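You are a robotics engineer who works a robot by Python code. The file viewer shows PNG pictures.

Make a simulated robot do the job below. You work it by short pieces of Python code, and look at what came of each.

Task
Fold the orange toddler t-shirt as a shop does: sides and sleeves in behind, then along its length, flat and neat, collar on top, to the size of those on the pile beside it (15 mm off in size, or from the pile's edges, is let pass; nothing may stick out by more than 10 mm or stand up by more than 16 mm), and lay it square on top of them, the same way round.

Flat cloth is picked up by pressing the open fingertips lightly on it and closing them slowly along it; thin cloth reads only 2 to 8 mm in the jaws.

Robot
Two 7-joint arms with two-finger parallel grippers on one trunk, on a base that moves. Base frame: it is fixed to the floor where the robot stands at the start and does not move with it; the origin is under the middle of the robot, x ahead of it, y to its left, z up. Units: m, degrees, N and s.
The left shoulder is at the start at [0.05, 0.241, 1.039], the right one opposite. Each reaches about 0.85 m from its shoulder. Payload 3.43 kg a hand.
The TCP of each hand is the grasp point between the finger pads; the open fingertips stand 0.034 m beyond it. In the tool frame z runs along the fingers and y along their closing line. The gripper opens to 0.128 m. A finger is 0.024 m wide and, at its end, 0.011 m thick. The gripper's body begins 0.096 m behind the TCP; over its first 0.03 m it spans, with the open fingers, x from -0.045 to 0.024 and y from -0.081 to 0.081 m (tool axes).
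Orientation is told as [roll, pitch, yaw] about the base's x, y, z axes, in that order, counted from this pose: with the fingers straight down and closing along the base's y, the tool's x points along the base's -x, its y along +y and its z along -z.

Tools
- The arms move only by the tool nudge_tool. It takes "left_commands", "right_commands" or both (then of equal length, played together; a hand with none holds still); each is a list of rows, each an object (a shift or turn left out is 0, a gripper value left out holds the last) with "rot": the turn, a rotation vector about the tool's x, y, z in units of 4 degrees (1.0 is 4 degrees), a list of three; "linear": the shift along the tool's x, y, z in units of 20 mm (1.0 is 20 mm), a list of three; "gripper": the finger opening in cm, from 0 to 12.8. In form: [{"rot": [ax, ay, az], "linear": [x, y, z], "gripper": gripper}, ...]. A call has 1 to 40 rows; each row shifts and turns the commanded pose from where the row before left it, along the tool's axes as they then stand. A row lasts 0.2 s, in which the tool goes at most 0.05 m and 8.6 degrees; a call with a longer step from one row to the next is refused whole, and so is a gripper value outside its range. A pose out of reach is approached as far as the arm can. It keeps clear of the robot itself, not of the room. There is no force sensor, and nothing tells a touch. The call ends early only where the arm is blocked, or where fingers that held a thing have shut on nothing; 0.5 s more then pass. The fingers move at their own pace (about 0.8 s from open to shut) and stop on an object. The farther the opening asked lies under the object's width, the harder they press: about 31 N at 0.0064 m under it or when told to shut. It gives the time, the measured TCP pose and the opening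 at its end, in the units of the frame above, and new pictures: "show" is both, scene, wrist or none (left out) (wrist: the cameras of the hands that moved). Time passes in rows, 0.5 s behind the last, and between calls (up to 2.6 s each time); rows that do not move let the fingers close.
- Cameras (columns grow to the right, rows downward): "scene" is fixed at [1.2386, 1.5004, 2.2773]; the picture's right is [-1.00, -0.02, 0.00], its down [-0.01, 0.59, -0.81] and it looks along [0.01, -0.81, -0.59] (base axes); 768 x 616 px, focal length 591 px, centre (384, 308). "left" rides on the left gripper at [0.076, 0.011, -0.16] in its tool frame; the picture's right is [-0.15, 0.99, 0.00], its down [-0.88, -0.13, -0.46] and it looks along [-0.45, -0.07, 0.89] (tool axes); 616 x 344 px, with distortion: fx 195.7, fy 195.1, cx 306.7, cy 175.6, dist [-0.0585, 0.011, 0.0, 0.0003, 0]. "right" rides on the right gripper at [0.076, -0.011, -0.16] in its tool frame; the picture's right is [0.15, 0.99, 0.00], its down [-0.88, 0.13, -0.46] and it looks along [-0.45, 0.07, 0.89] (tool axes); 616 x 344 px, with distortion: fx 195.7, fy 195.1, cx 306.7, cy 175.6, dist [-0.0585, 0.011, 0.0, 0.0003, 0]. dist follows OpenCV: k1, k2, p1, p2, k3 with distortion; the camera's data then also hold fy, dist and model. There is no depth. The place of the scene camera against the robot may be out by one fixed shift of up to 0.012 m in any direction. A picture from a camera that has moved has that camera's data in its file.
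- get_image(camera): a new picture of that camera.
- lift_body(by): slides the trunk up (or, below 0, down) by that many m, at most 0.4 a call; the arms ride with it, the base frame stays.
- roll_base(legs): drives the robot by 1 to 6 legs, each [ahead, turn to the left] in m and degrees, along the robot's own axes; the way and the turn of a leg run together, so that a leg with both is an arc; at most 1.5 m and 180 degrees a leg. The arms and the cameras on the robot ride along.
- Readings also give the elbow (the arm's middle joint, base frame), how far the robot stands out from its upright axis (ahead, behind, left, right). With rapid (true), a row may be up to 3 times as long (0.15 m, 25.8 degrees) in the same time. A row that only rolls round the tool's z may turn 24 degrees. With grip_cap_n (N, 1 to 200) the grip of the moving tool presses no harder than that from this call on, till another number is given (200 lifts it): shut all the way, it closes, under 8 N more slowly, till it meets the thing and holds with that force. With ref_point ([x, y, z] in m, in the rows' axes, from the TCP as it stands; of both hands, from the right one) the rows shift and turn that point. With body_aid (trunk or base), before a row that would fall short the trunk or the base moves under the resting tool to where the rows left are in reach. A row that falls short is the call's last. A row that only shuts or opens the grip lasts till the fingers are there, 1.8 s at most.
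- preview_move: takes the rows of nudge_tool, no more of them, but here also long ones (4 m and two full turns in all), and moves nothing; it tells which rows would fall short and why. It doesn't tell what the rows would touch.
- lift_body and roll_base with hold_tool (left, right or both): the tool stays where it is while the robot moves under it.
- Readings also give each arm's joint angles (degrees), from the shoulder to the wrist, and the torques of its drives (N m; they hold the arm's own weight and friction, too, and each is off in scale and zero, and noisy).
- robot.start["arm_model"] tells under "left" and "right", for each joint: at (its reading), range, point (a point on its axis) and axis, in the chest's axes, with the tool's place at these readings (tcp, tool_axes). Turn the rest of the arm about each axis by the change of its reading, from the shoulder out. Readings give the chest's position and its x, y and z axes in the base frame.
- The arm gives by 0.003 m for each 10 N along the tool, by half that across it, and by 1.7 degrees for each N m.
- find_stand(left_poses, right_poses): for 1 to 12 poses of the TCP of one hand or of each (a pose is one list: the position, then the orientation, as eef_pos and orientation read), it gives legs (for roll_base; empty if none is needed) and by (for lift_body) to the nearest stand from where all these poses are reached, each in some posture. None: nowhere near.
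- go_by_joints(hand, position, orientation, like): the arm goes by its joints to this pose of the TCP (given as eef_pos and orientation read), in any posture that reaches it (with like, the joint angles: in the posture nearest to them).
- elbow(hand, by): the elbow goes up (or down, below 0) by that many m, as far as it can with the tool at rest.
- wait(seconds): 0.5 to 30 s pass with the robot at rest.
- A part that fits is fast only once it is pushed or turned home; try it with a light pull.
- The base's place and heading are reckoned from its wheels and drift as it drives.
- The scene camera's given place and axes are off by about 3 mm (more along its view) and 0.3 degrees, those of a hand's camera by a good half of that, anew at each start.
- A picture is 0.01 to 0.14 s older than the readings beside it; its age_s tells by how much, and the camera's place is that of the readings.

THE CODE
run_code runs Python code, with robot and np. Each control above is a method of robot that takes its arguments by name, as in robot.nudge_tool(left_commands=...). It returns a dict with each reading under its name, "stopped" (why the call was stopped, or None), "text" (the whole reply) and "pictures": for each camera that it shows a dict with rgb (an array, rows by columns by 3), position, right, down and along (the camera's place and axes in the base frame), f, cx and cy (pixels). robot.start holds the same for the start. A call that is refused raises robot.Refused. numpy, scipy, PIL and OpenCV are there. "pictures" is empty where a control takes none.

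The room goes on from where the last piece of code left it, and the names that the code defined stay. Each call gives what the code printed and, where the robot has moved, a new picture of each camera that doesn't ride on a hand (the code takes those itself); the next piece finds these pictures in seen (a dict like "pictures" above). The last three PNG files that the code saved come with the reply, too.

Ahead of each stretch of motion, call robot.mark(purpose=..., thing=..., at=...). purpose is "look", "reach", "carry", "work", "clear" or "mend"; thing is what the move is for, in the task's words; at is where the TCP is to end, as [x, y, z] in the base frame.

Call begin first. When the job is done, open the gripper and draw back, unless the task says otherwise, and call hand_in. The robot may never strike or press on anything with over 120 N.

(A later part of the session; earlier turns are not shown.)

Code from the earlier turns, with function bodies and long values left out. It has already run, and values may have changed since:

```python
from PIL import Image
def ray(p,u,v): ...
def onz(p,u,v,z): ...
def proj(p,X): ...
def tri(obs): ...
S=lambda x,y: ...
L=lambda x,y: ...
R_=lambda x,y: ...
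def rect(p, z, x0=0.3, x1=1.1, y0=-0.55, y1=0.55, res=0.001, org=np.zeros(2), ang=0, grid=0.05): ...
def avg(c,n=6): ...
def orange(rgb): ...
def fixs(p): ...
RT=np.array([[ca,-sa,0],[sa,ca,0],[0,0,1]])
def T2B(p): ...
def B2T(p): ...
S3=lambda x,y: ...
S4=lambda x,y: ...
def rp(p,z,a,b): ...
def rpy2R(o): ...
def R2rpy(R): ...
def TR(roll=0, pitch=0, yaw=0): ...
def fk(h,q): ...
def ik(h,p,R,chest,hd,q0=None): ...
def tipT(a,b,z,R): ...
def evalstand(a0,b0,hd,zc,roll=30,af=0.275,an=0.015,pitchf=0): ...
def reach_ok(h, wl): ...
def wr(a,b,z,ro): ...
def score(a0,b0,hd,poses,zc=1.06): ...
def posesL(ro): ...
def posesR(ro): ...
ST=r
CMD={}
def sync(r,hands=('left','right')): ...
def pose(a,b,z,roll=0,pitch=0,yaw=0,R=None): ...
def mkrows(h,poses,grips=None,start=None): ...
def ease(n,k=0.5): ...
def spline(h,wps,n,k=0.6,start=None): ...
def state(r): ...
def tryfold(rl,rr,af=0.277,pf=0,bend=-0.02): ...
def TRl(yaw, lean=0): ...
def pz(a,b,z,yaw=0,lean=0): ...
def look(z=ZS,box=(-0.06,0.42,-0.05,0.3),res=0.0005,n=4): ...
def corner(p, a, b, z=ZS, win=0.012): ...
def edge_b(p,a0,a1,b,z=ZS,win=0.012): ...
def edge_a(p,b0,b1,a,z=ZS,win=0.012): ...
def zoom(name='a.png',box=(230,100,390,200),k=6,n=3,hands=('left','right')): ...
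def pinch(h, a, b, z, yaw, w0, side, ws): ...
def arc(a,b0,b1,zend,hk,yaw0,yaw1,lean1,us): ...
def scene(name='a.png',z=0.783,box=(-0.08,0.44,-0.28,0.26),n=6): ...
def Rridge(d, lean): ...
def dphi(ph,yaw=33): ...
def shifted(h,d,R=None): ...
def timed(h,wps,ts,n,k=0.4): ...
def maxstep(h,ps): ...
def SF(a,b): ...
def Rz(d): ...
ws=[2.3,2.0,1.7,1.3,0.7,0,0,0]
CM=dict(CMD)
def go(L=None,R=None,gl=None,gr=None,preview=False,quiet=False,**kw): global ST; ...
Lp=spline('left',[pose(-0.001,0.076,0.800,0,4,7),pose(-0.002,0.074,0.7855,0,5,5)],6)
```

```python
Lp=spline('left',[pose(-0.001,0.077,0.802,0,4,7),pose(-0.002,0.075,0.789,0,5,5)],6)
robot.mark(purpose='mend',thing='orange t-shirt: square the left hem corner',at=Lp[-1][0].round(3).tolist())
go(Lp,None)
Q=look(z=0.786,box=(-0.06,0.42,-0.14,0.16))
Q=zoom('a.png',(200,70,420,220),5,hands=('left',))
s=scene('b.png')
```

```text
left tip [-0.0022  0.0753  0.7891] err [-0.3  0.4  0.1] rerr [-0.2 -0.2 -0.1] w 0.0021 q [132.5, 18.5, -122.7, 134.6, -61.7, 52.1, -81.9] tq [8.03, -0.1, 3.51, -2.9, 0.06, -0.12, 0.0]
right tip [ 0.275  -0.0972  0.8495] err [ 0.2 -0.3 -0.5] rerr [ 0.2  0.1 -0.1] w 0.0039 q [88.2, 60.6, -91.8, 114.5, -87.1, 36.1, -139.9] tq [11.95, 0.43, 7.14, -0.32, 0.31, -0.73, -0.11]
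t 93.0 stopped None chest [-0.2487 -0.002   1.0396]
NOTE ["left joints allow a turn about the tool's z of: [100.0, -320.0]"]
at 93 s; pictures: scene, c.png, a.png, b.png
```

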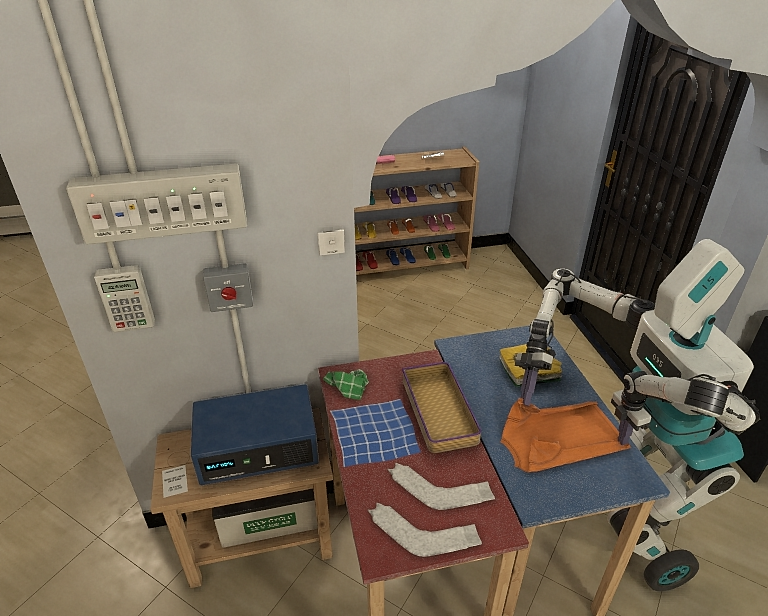

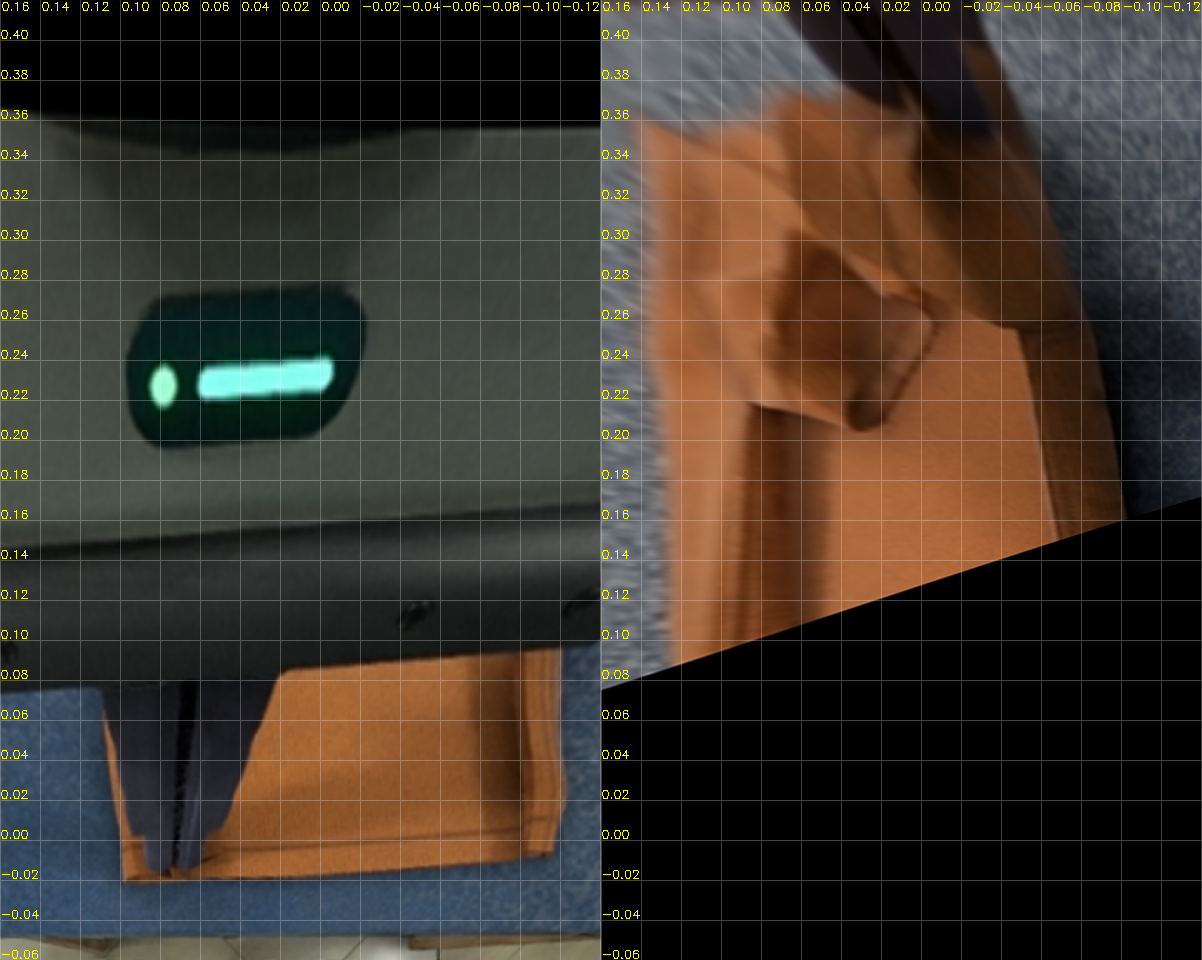

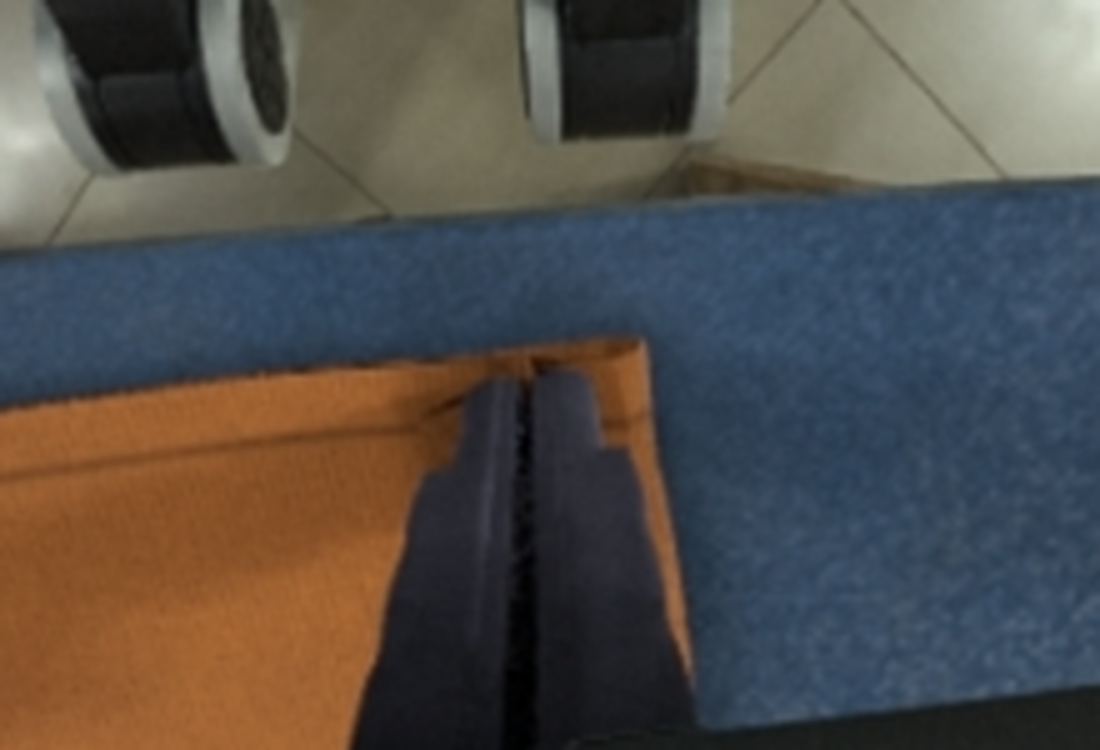

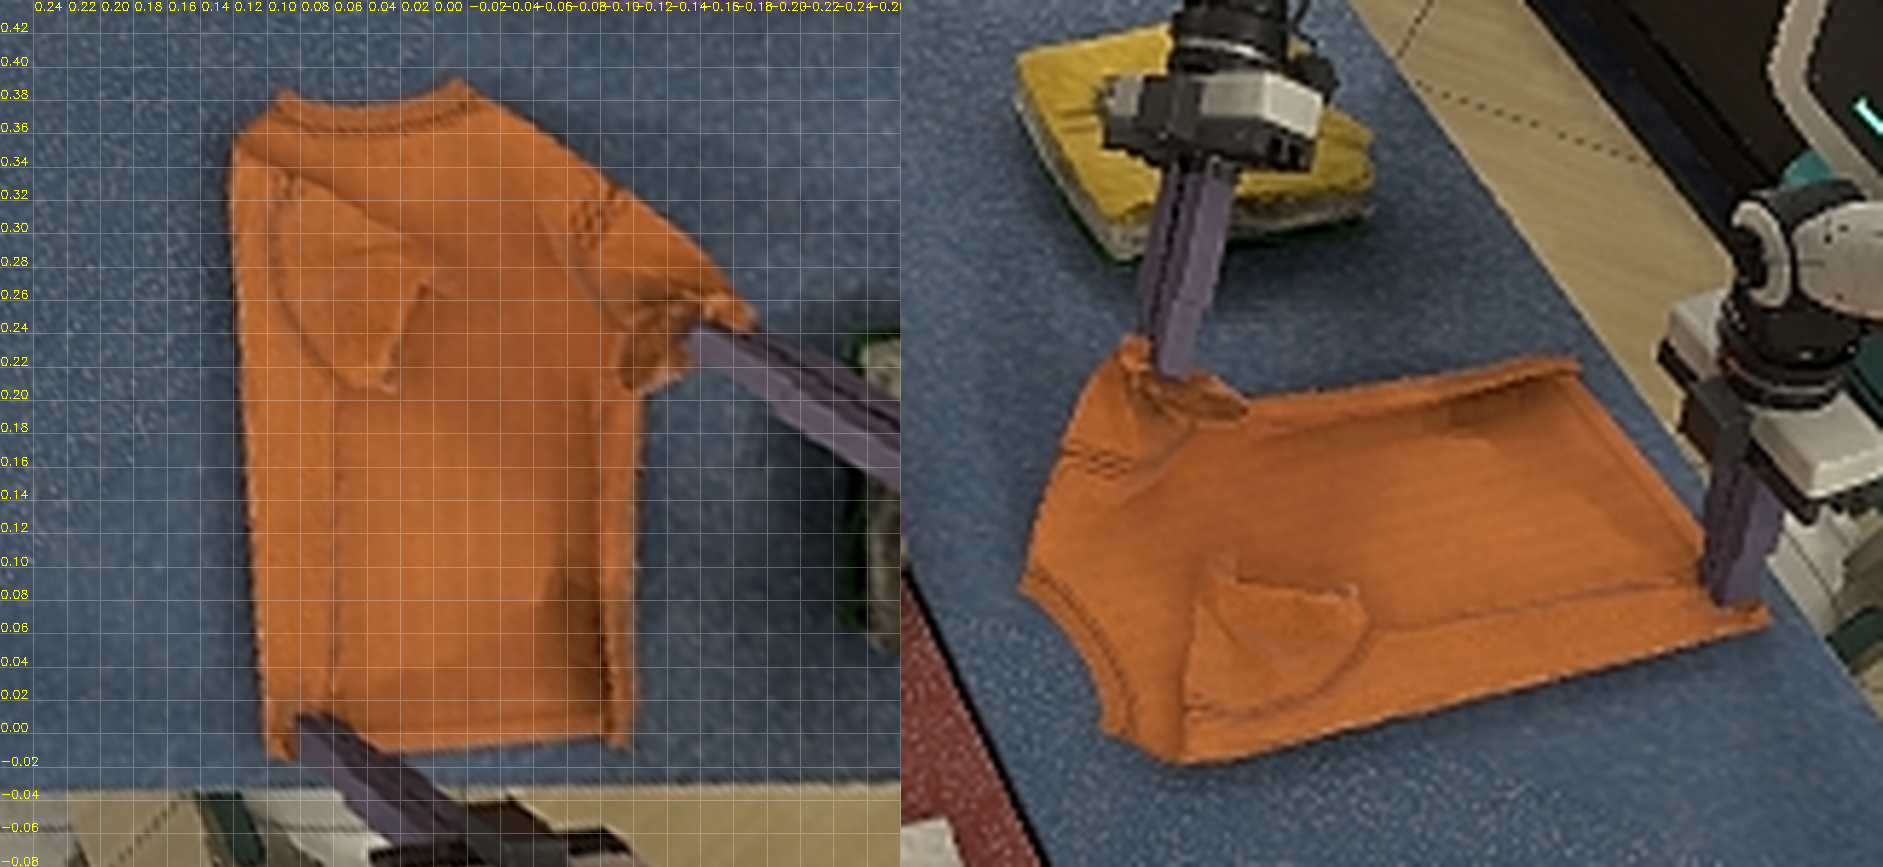

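```python
def spread(a,b,z,R,side,ws,w0=0.2,zs=None):
    # side=+1: the finger on the tool's -y side stays
    y=RT.T@R[:,1]
    return [pose(a+side*y[0]*(w-w0)/200,b+side*y[1]*(w-w0)/200,z if zs is None else zs[i],R=R) for i,w in enumerate(ws)]
R5=TR(0,4,5)
ws=[0.2,0.8,1.4,2.0,2.6,2.6]
L1=spread(-0.002,0.075,0.7857,R5,-1,ws)
CM=dict(CMD);CMD['left']=L1[-1]
L2=timed('left',[pose(0.004,0.062,0.825,0,4,3),pz(0.15,0.075,0.845,-12),pz(0.262,0.062,0.822,-22)],[0.25,0.62,1],12)
CMD.update(CM)
Lp=L1+L2;print(maxstep('left',Lp))
r=go(Lp,None,preview=True)
if 'every row' in r['text']:
    robot.mark(purpose='mend',thing='orange t-shirt: flatten the left cuff',at=Lp[-1][0].round(3).tolist())
    go(Lp,None,[None]+ws[1:]+[2.6]*4+[2.0,1.4,0.8]+[0.3]*5,None)
    Q=look(z=0.786,box=(-0.06,0.42,-0.14,0.16))
    s=scene('b.png')
```

```text
(np.float64(0.051), np.float64(4.3))
every row is in reach
Traceback (most recent call last):
  File "code44", line 16, in <module>
    go(Lp,None,[None]+ws[1:]+[2.6]*4+[2.0,1.4,0.8]+[0.3]*5,None)
    ~~^^^^^^^^^^^^^^^^^^^^^^^^^^^^^^^^^^^^^^^^^^^^^^^^^^^^^^^^^^
  File "code42", line 11, in go
    r=robot.nudge_tool(**a,**kw);ST=r
Refused: row 12 steps farther than a row can; nothing moved
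at 93 s; pictures: scene
```

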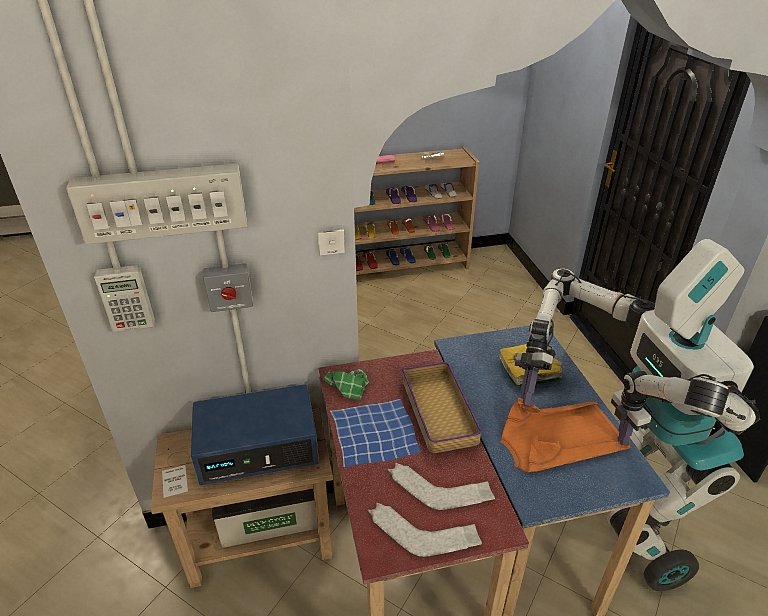

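```python
CM=dict(CMD);CMD['left']=L1[-1]
L2=timed('left',[pose(0.004,0.062,0.825,0,4,3),pz(0.15,0.075,0.845,-12),pz(0.262,0.062,0.822,-22)],[0.22,0.62,1],13,0.3)
CMD.update(CM)
Lp=L1+L2;print(maxstep('left',Lp))
go(Lp,None,[None]+ws[1:]+[2.6]*5+[2.0,1.4,0.8]+[0.3]*5,None)
Q=look(z=0.786,box=(-0.06,0.42,-0.14,0.16))
s=scene('b.png')
```

```text
(np.float64(0.042), np.float64(3.5))
left tip [0.2618 0.0612 0.8232] err [-0.3 -0.7  1.2] rerr [-0.  -0.2  0.3] w 0.0034 q [114.9, 14.0, -117.5, 79.6, -61.7, 75.4, -145.5] tq [13.35, 0.91, 4.96, -3.75, -0.04, -0.13, 0.05]
right tip [ 0.275  -0.0972  0.8495] err [ 0.2 -0.3 -0.5] rerr [ 0.2  0.1 -0.1] w 0.0039 q [88.3, 60.6, -91.8, 114.5, -87.0, 36.2, -139.9] tq [12.1, 1.0, 6.91, -0.31, 0.32, -0.7, -0.12]
t 97.4 stopped None chest [-0.2487 -0.002   1.0387]
NOTE ["left joints allow a turn about the tool's z of: [30.0, -330.0]"]
at 97 s; pictures: scene, a.png, c.png, b.png
```

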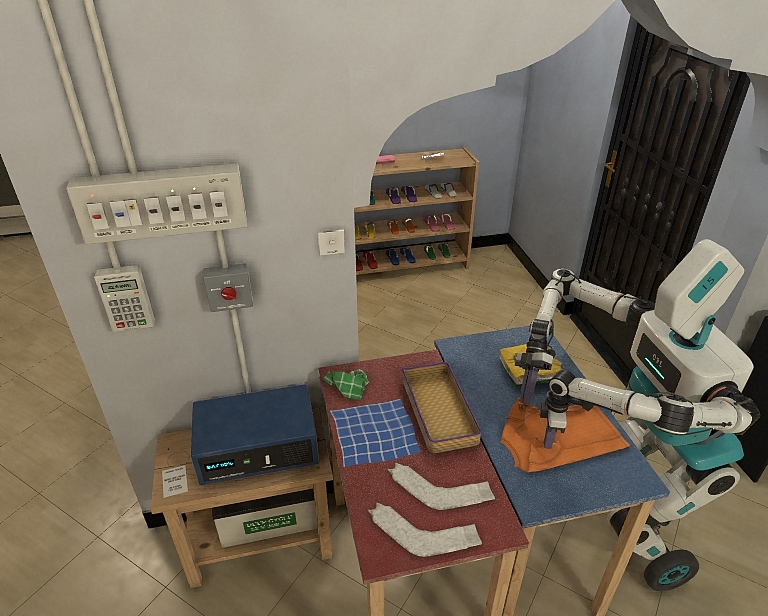

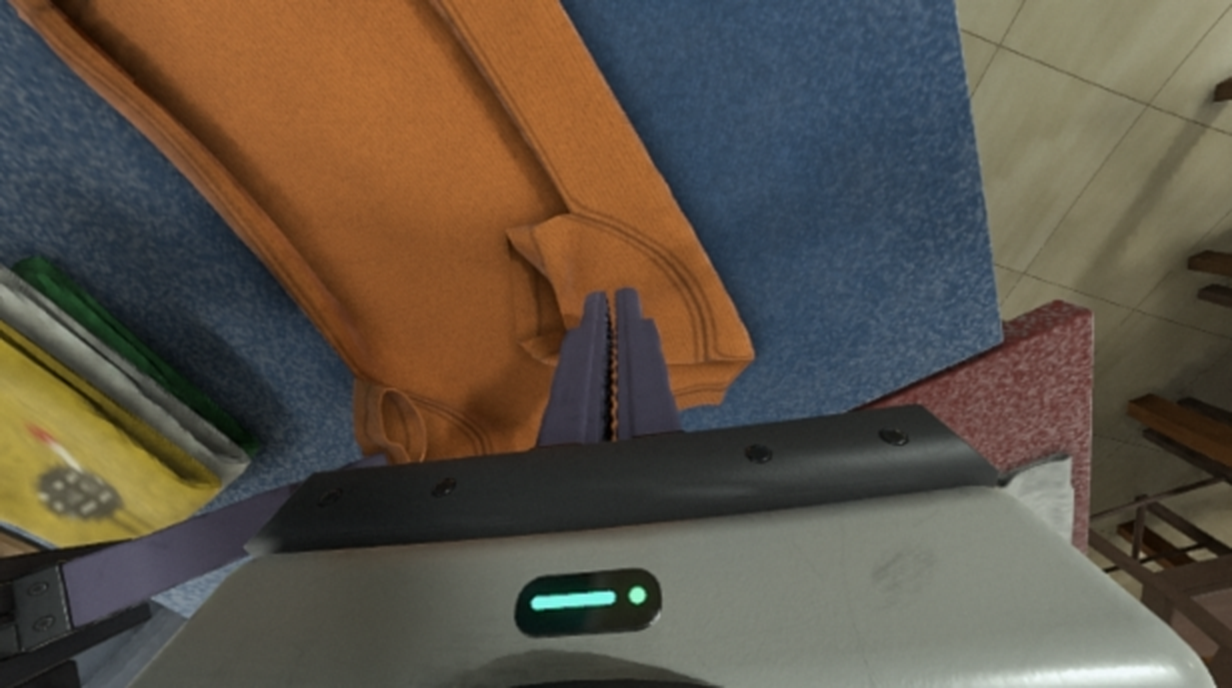

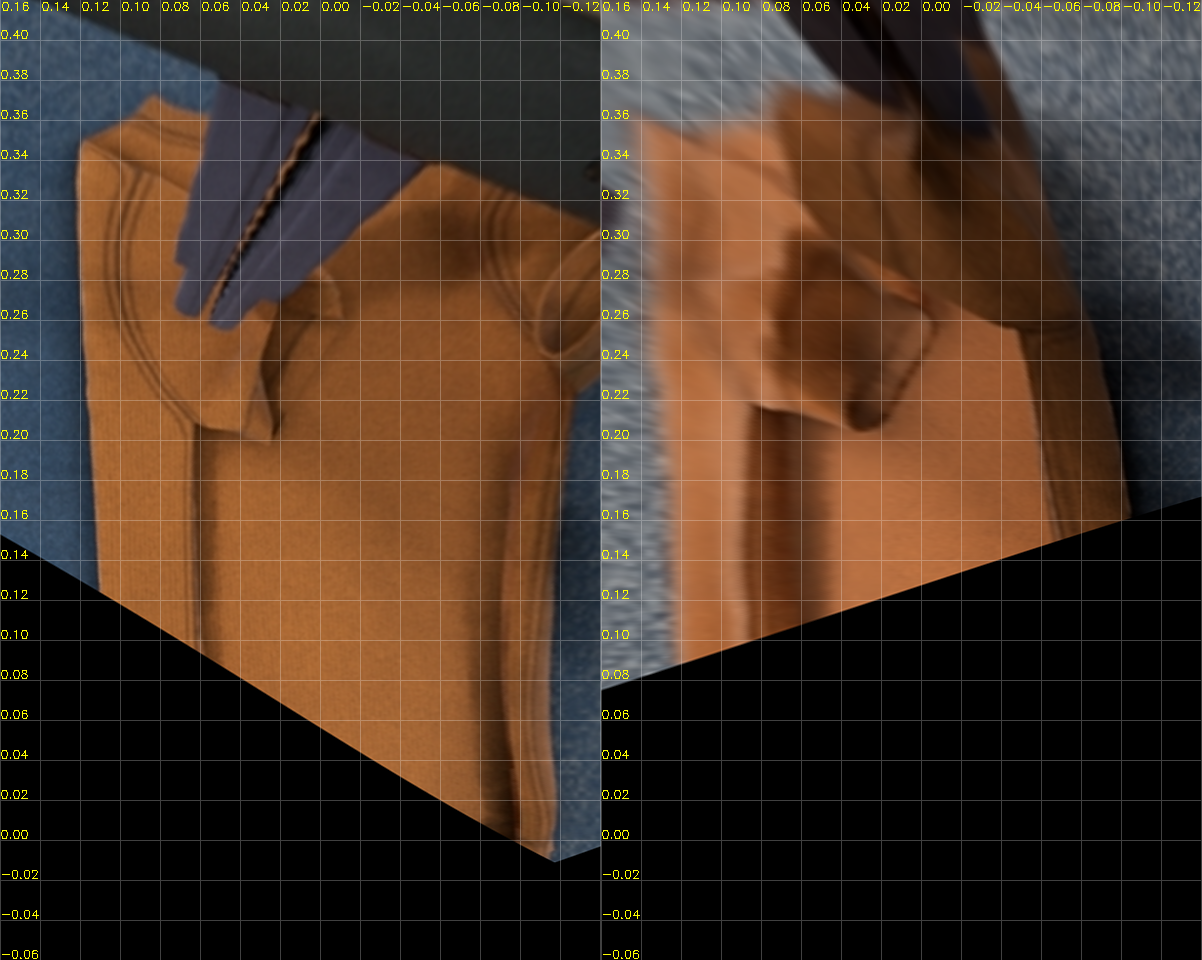

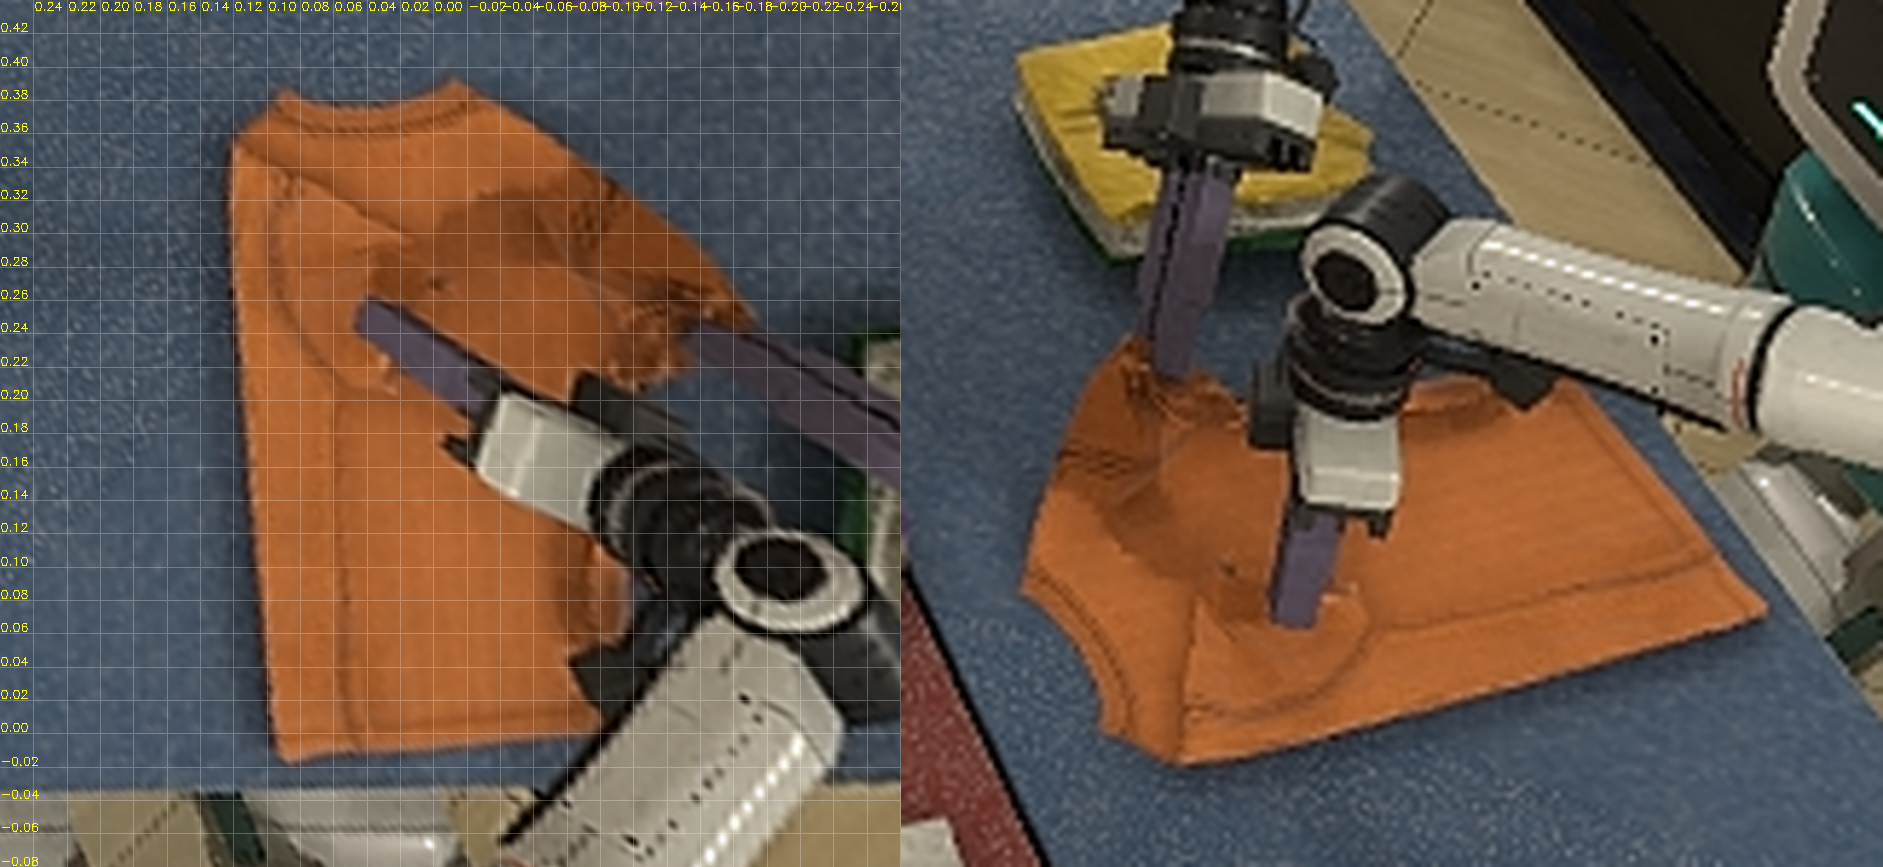

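```python
R5=TRl(-30)
L1=spline('left',[pz(0.2575,0.028,0.815,-29),pz(0.2575,0.0265,0.7845,-30)],8)
ws=[3.8,4.3,4.8,5.3,5.8,6.0,6.0]
L2=spread(0.2575,0.0265,0.7845,R5,-1,ws,3.8)
CM=dict(CMD);CMD['left']=L2[-1]
L3=spline('left',[shifted('left',[-0.003,0.003,0.035])],3,0.2)
CMD.update(CM)
Lp=L1+L2+L3;print(maxstep('left',Lp))
r=go(Lp,None,preview=True)
if 'every row' in r['text']:
    go(Lp,None,[3.8]*8+ws+[6.0]*3,None)
    Q=look(z=0.786,box=(-0.06,0.42,-0.14,0.16))
    s=scene('b.png')
```

```text
(np.float64(0.013), np.float64(1.8))
every row is in reach
left tip [0.2485 0.0194 0.8211] err [-0.8 -0.4  1.6] rerr [-0.1 -0.5 -0.1] w 0.0582 q [113.8, 9.0, -115.3, 78.6, -62.1, 75.2, -149.1] tq [12.48, 0.43, 4.98, -4.14, 0.03, 0.03, -0.06]
right tip [ 0.2749 -0.0974  0.8494] err [ 0.2 -0.5 -0.6] rerr [ 0.2  0.1 -0.1] w 0.0039 q [88.2, 60.6, -91.8, 114.5, -87.1, 36.2, -139.9] tq [12.38, 0.69, 6.69, 0.02, 0.3, -0.73, -0.1]
t 101.5 stopped None chest [-0.2486 -0.0021  1.0394]
NOTE ["left joints allow a turn about the tool's z of: [20.0, -340.0]"]
at 101 s; pictures: scene, a.png, c.png, b.png
```

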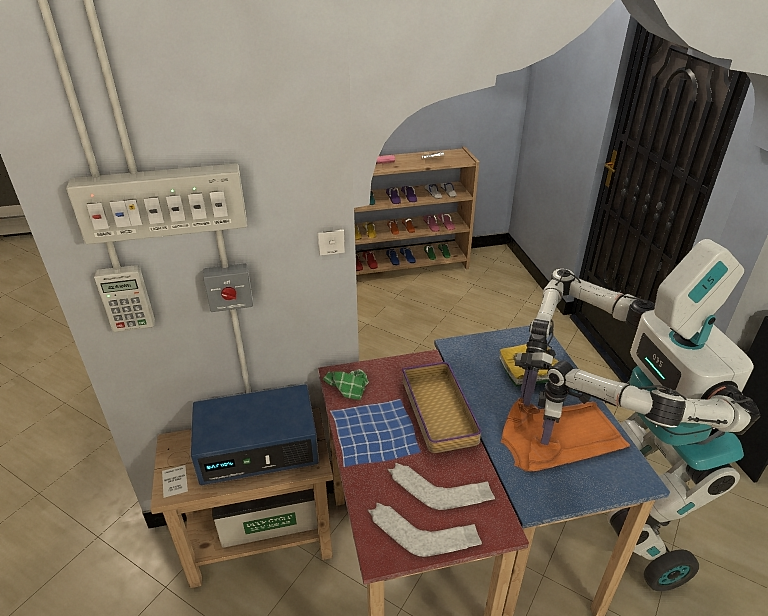

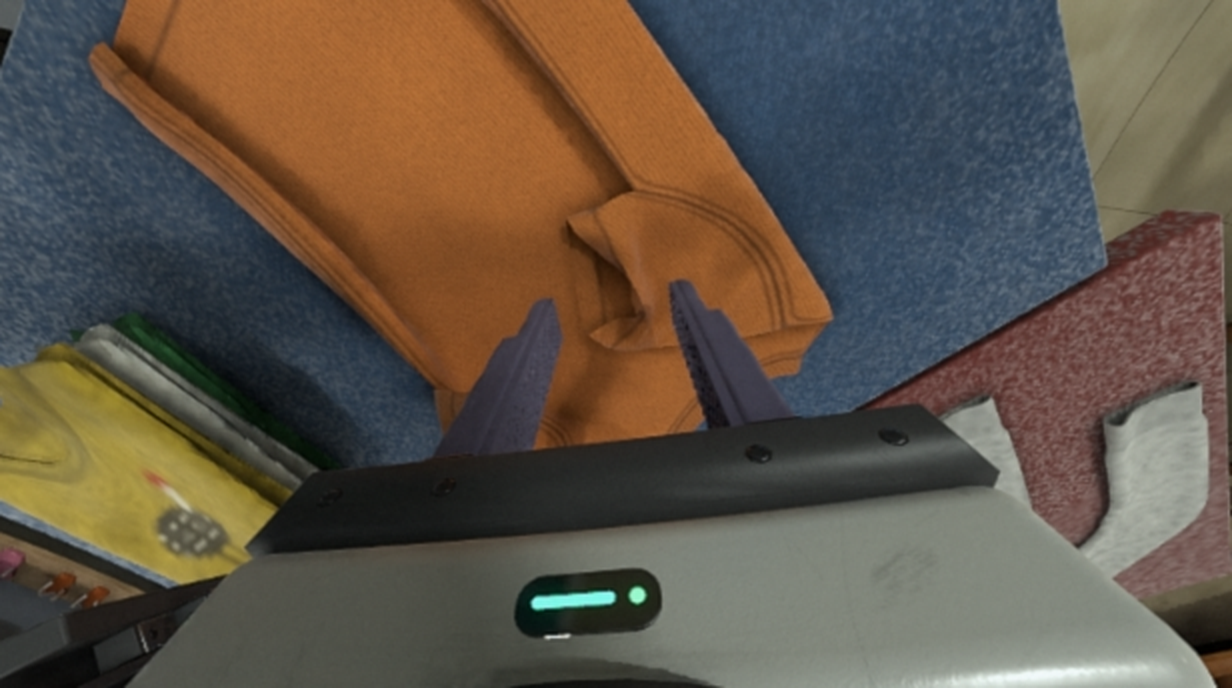

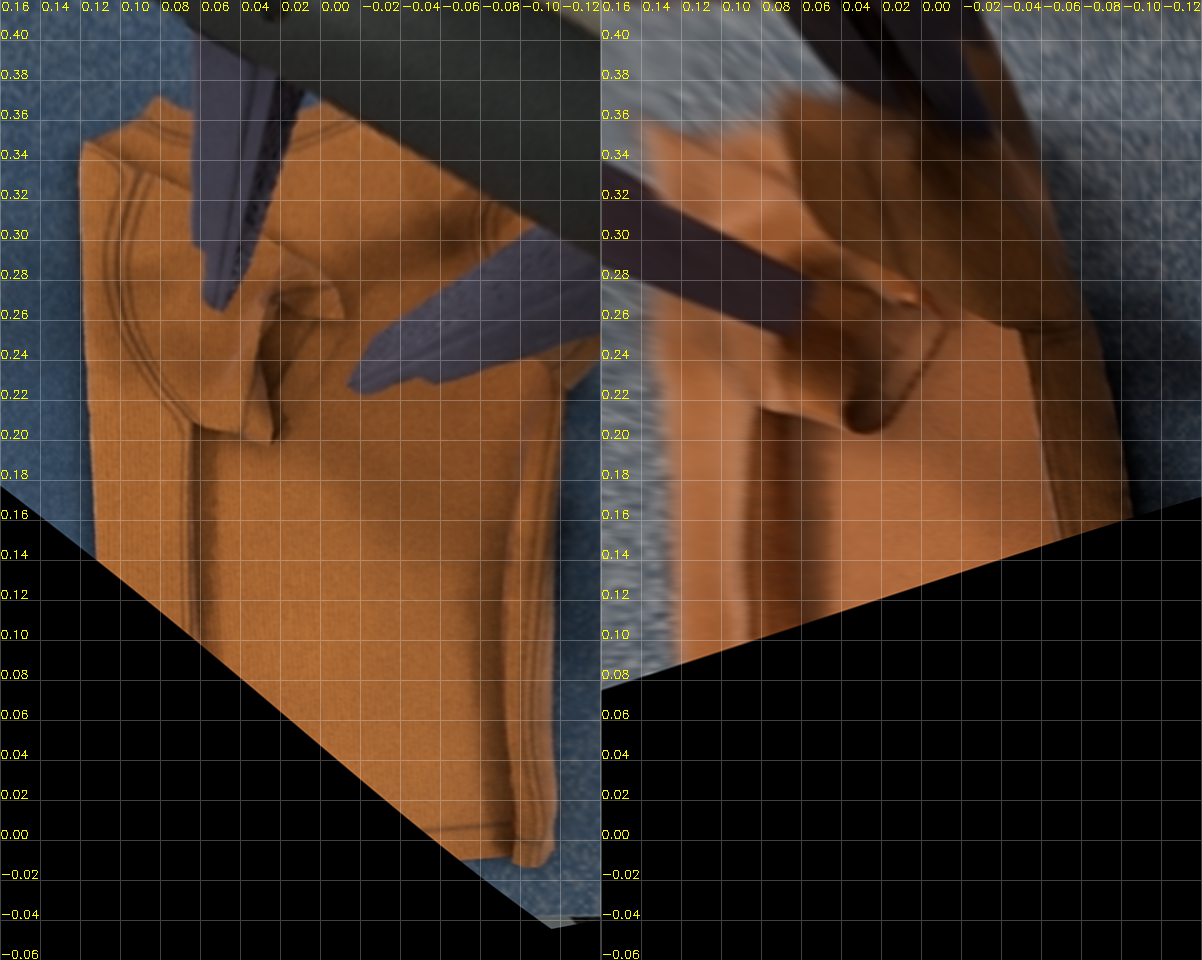

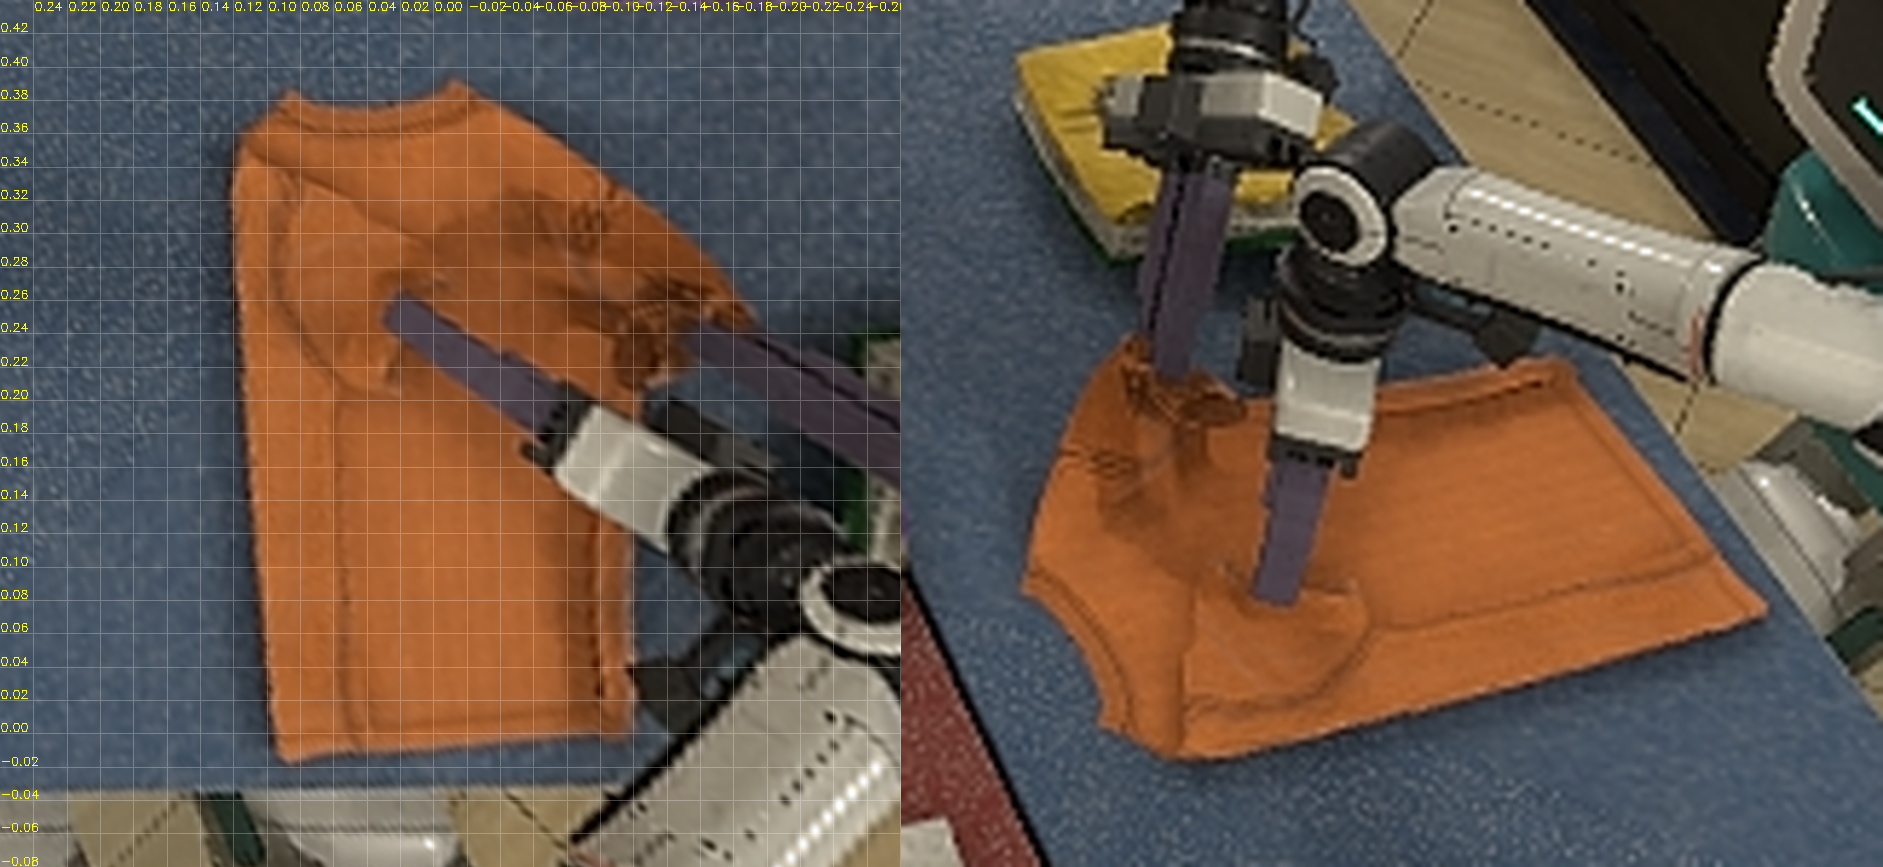

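```python
Q=zoom('a.png',(255,80,365,190),9,n=8,hands=('left',))
Q2=avg('right',8)
uv=proj(Q2,T2B([0.24,0.025,0.79]))[0];print(uv,B2T(Q2['position']),B2T(Q['left']['position']))
u,v=uv.astype(int)
Image.fromarray(Q2['rgb']).crop((u-55,v-45,u+55,v+45)).resize((990,810),Image.LANCZOS).save('b.png')
```

```text
[362.5719  95.0361] [ 0.1344 -0.2311  0.9224] [0.1867 0.0672 1.0146]
at 101 s; pictures: a.png, b.png
```

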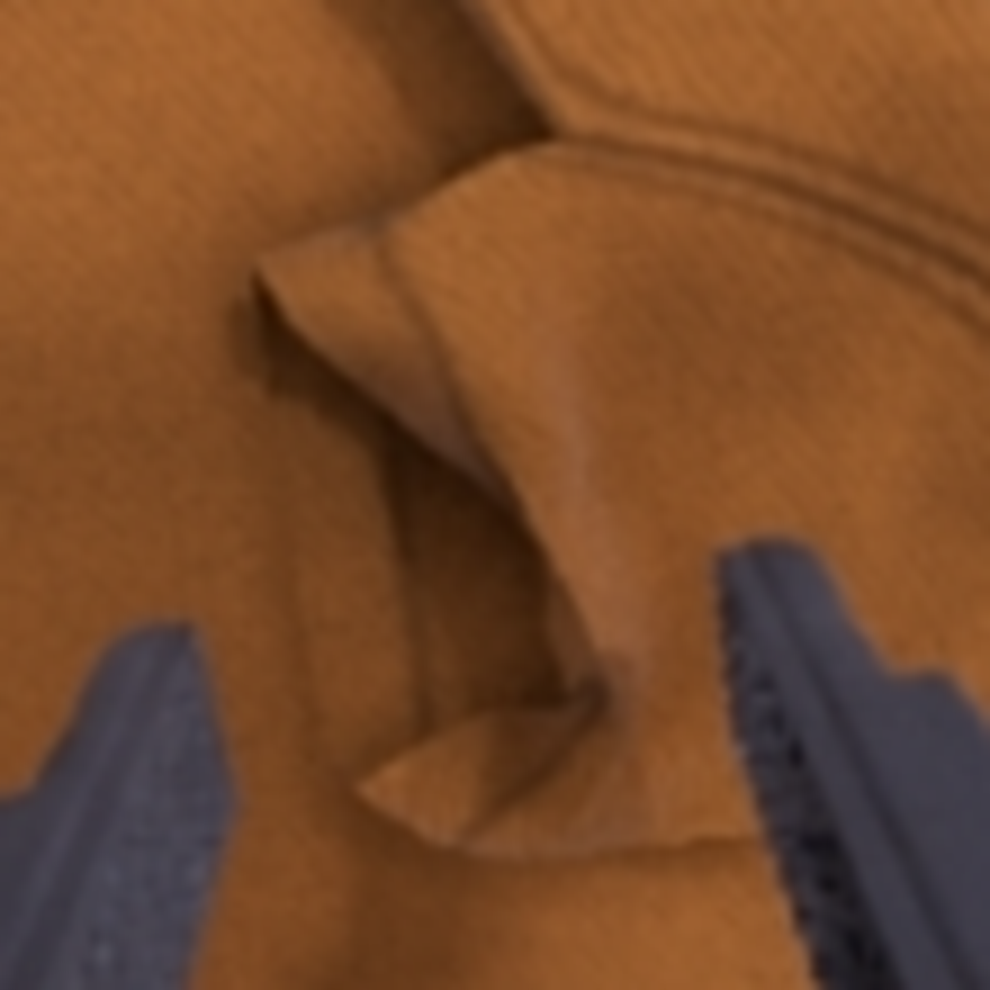

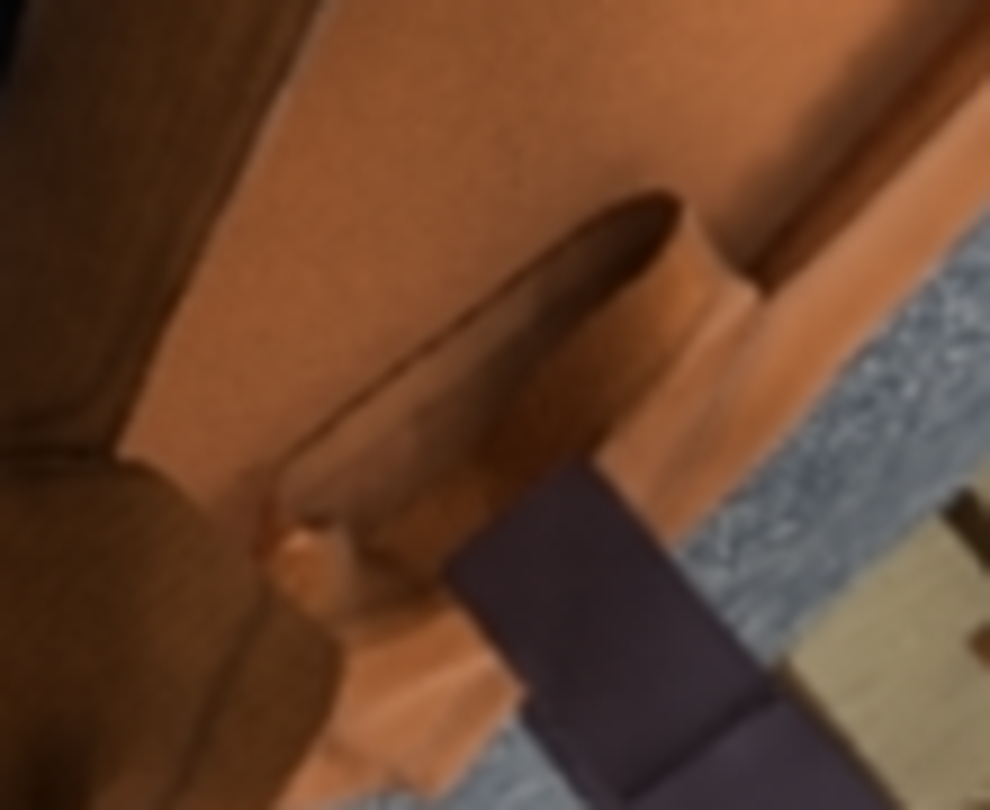

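```python
a0,b0=0.2495,0.0205
y=np.array([0.5,0.866])
L1=spline('left',[pz(a0,b0,0.7905,-30)],4)
ws=[5.2,4.4,3.6,2.8,2.1,1.5,1.5,1.5,1.5]
zs=[0.790,0.7895,0.789,0.789,0.789,0.789,0.7865,0.7845,0.7845]
L2=[pz(a0-y[0]*(5.8-w)/200,b0-y[1]*(5.8-w)/200,z,-30) for w,z in zip(ws,zs)]
CM=dict(CMD);CMD['left']=L2[-1]
L3=timed('left',[shifted('left',[-0.004,0.004,0.035]),pz(0.16,0.0,0.845,-15)],[0.45,1],6,0.4)
CMD.update(CM)
Lp=L1+L2+L3;print(maxstep('left',Lp))
r=go(Lp,None,preview=True)
if 'every row' in r['text']:
    robot.mark(purpose='mend',thing='orange t-shirt: close the left cuff',at=L2[-1][0].round(3).tolist())
    go(Lp,None,[None]*4+ws+[1.5]*3+[2.5,3.5,4.0],None)
    Q=look(z=0.786,box=(-0.06,0.42,-0.14,0.16))
    s=scene('b.png')
```

```text
(np.float64(0.03), np.float64(5.5))
every row is in reach
left tip [ 0.1595 -0.0002  0.8453] err [-0.7 -0.2  0.3] rerr [ 0.2 -0.3 -0.2] w 0.04 q [123.4, 9.7, -114.5, 96.7, -57.8, 71.2, -120.6] tq [10.48, 1.17, 5.27, -4.37, 0.18, 0.04, -0.04]
right tip [ 0.2751 -0.0974  0.8493] err [ 0.3 -0.6 -0.7] rerr [ 0.2  0.1 -0.2] w 0.0039 q [88.2, 60.6, -91.8, 114.5, -87.1, 36.2, -139.9] tq [12.3, 0.79, 7.3, -0.01, 0.35, -0.74, -0.12]
t 105.7 stopped None chest [-0.2485 -0.0021  1.0389]
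NOTE ["left joints allow a turn about the tool's z of: [60.0, -320.0]"]
at 106 s; pictures: scene, a.png, c.png, b.png
```

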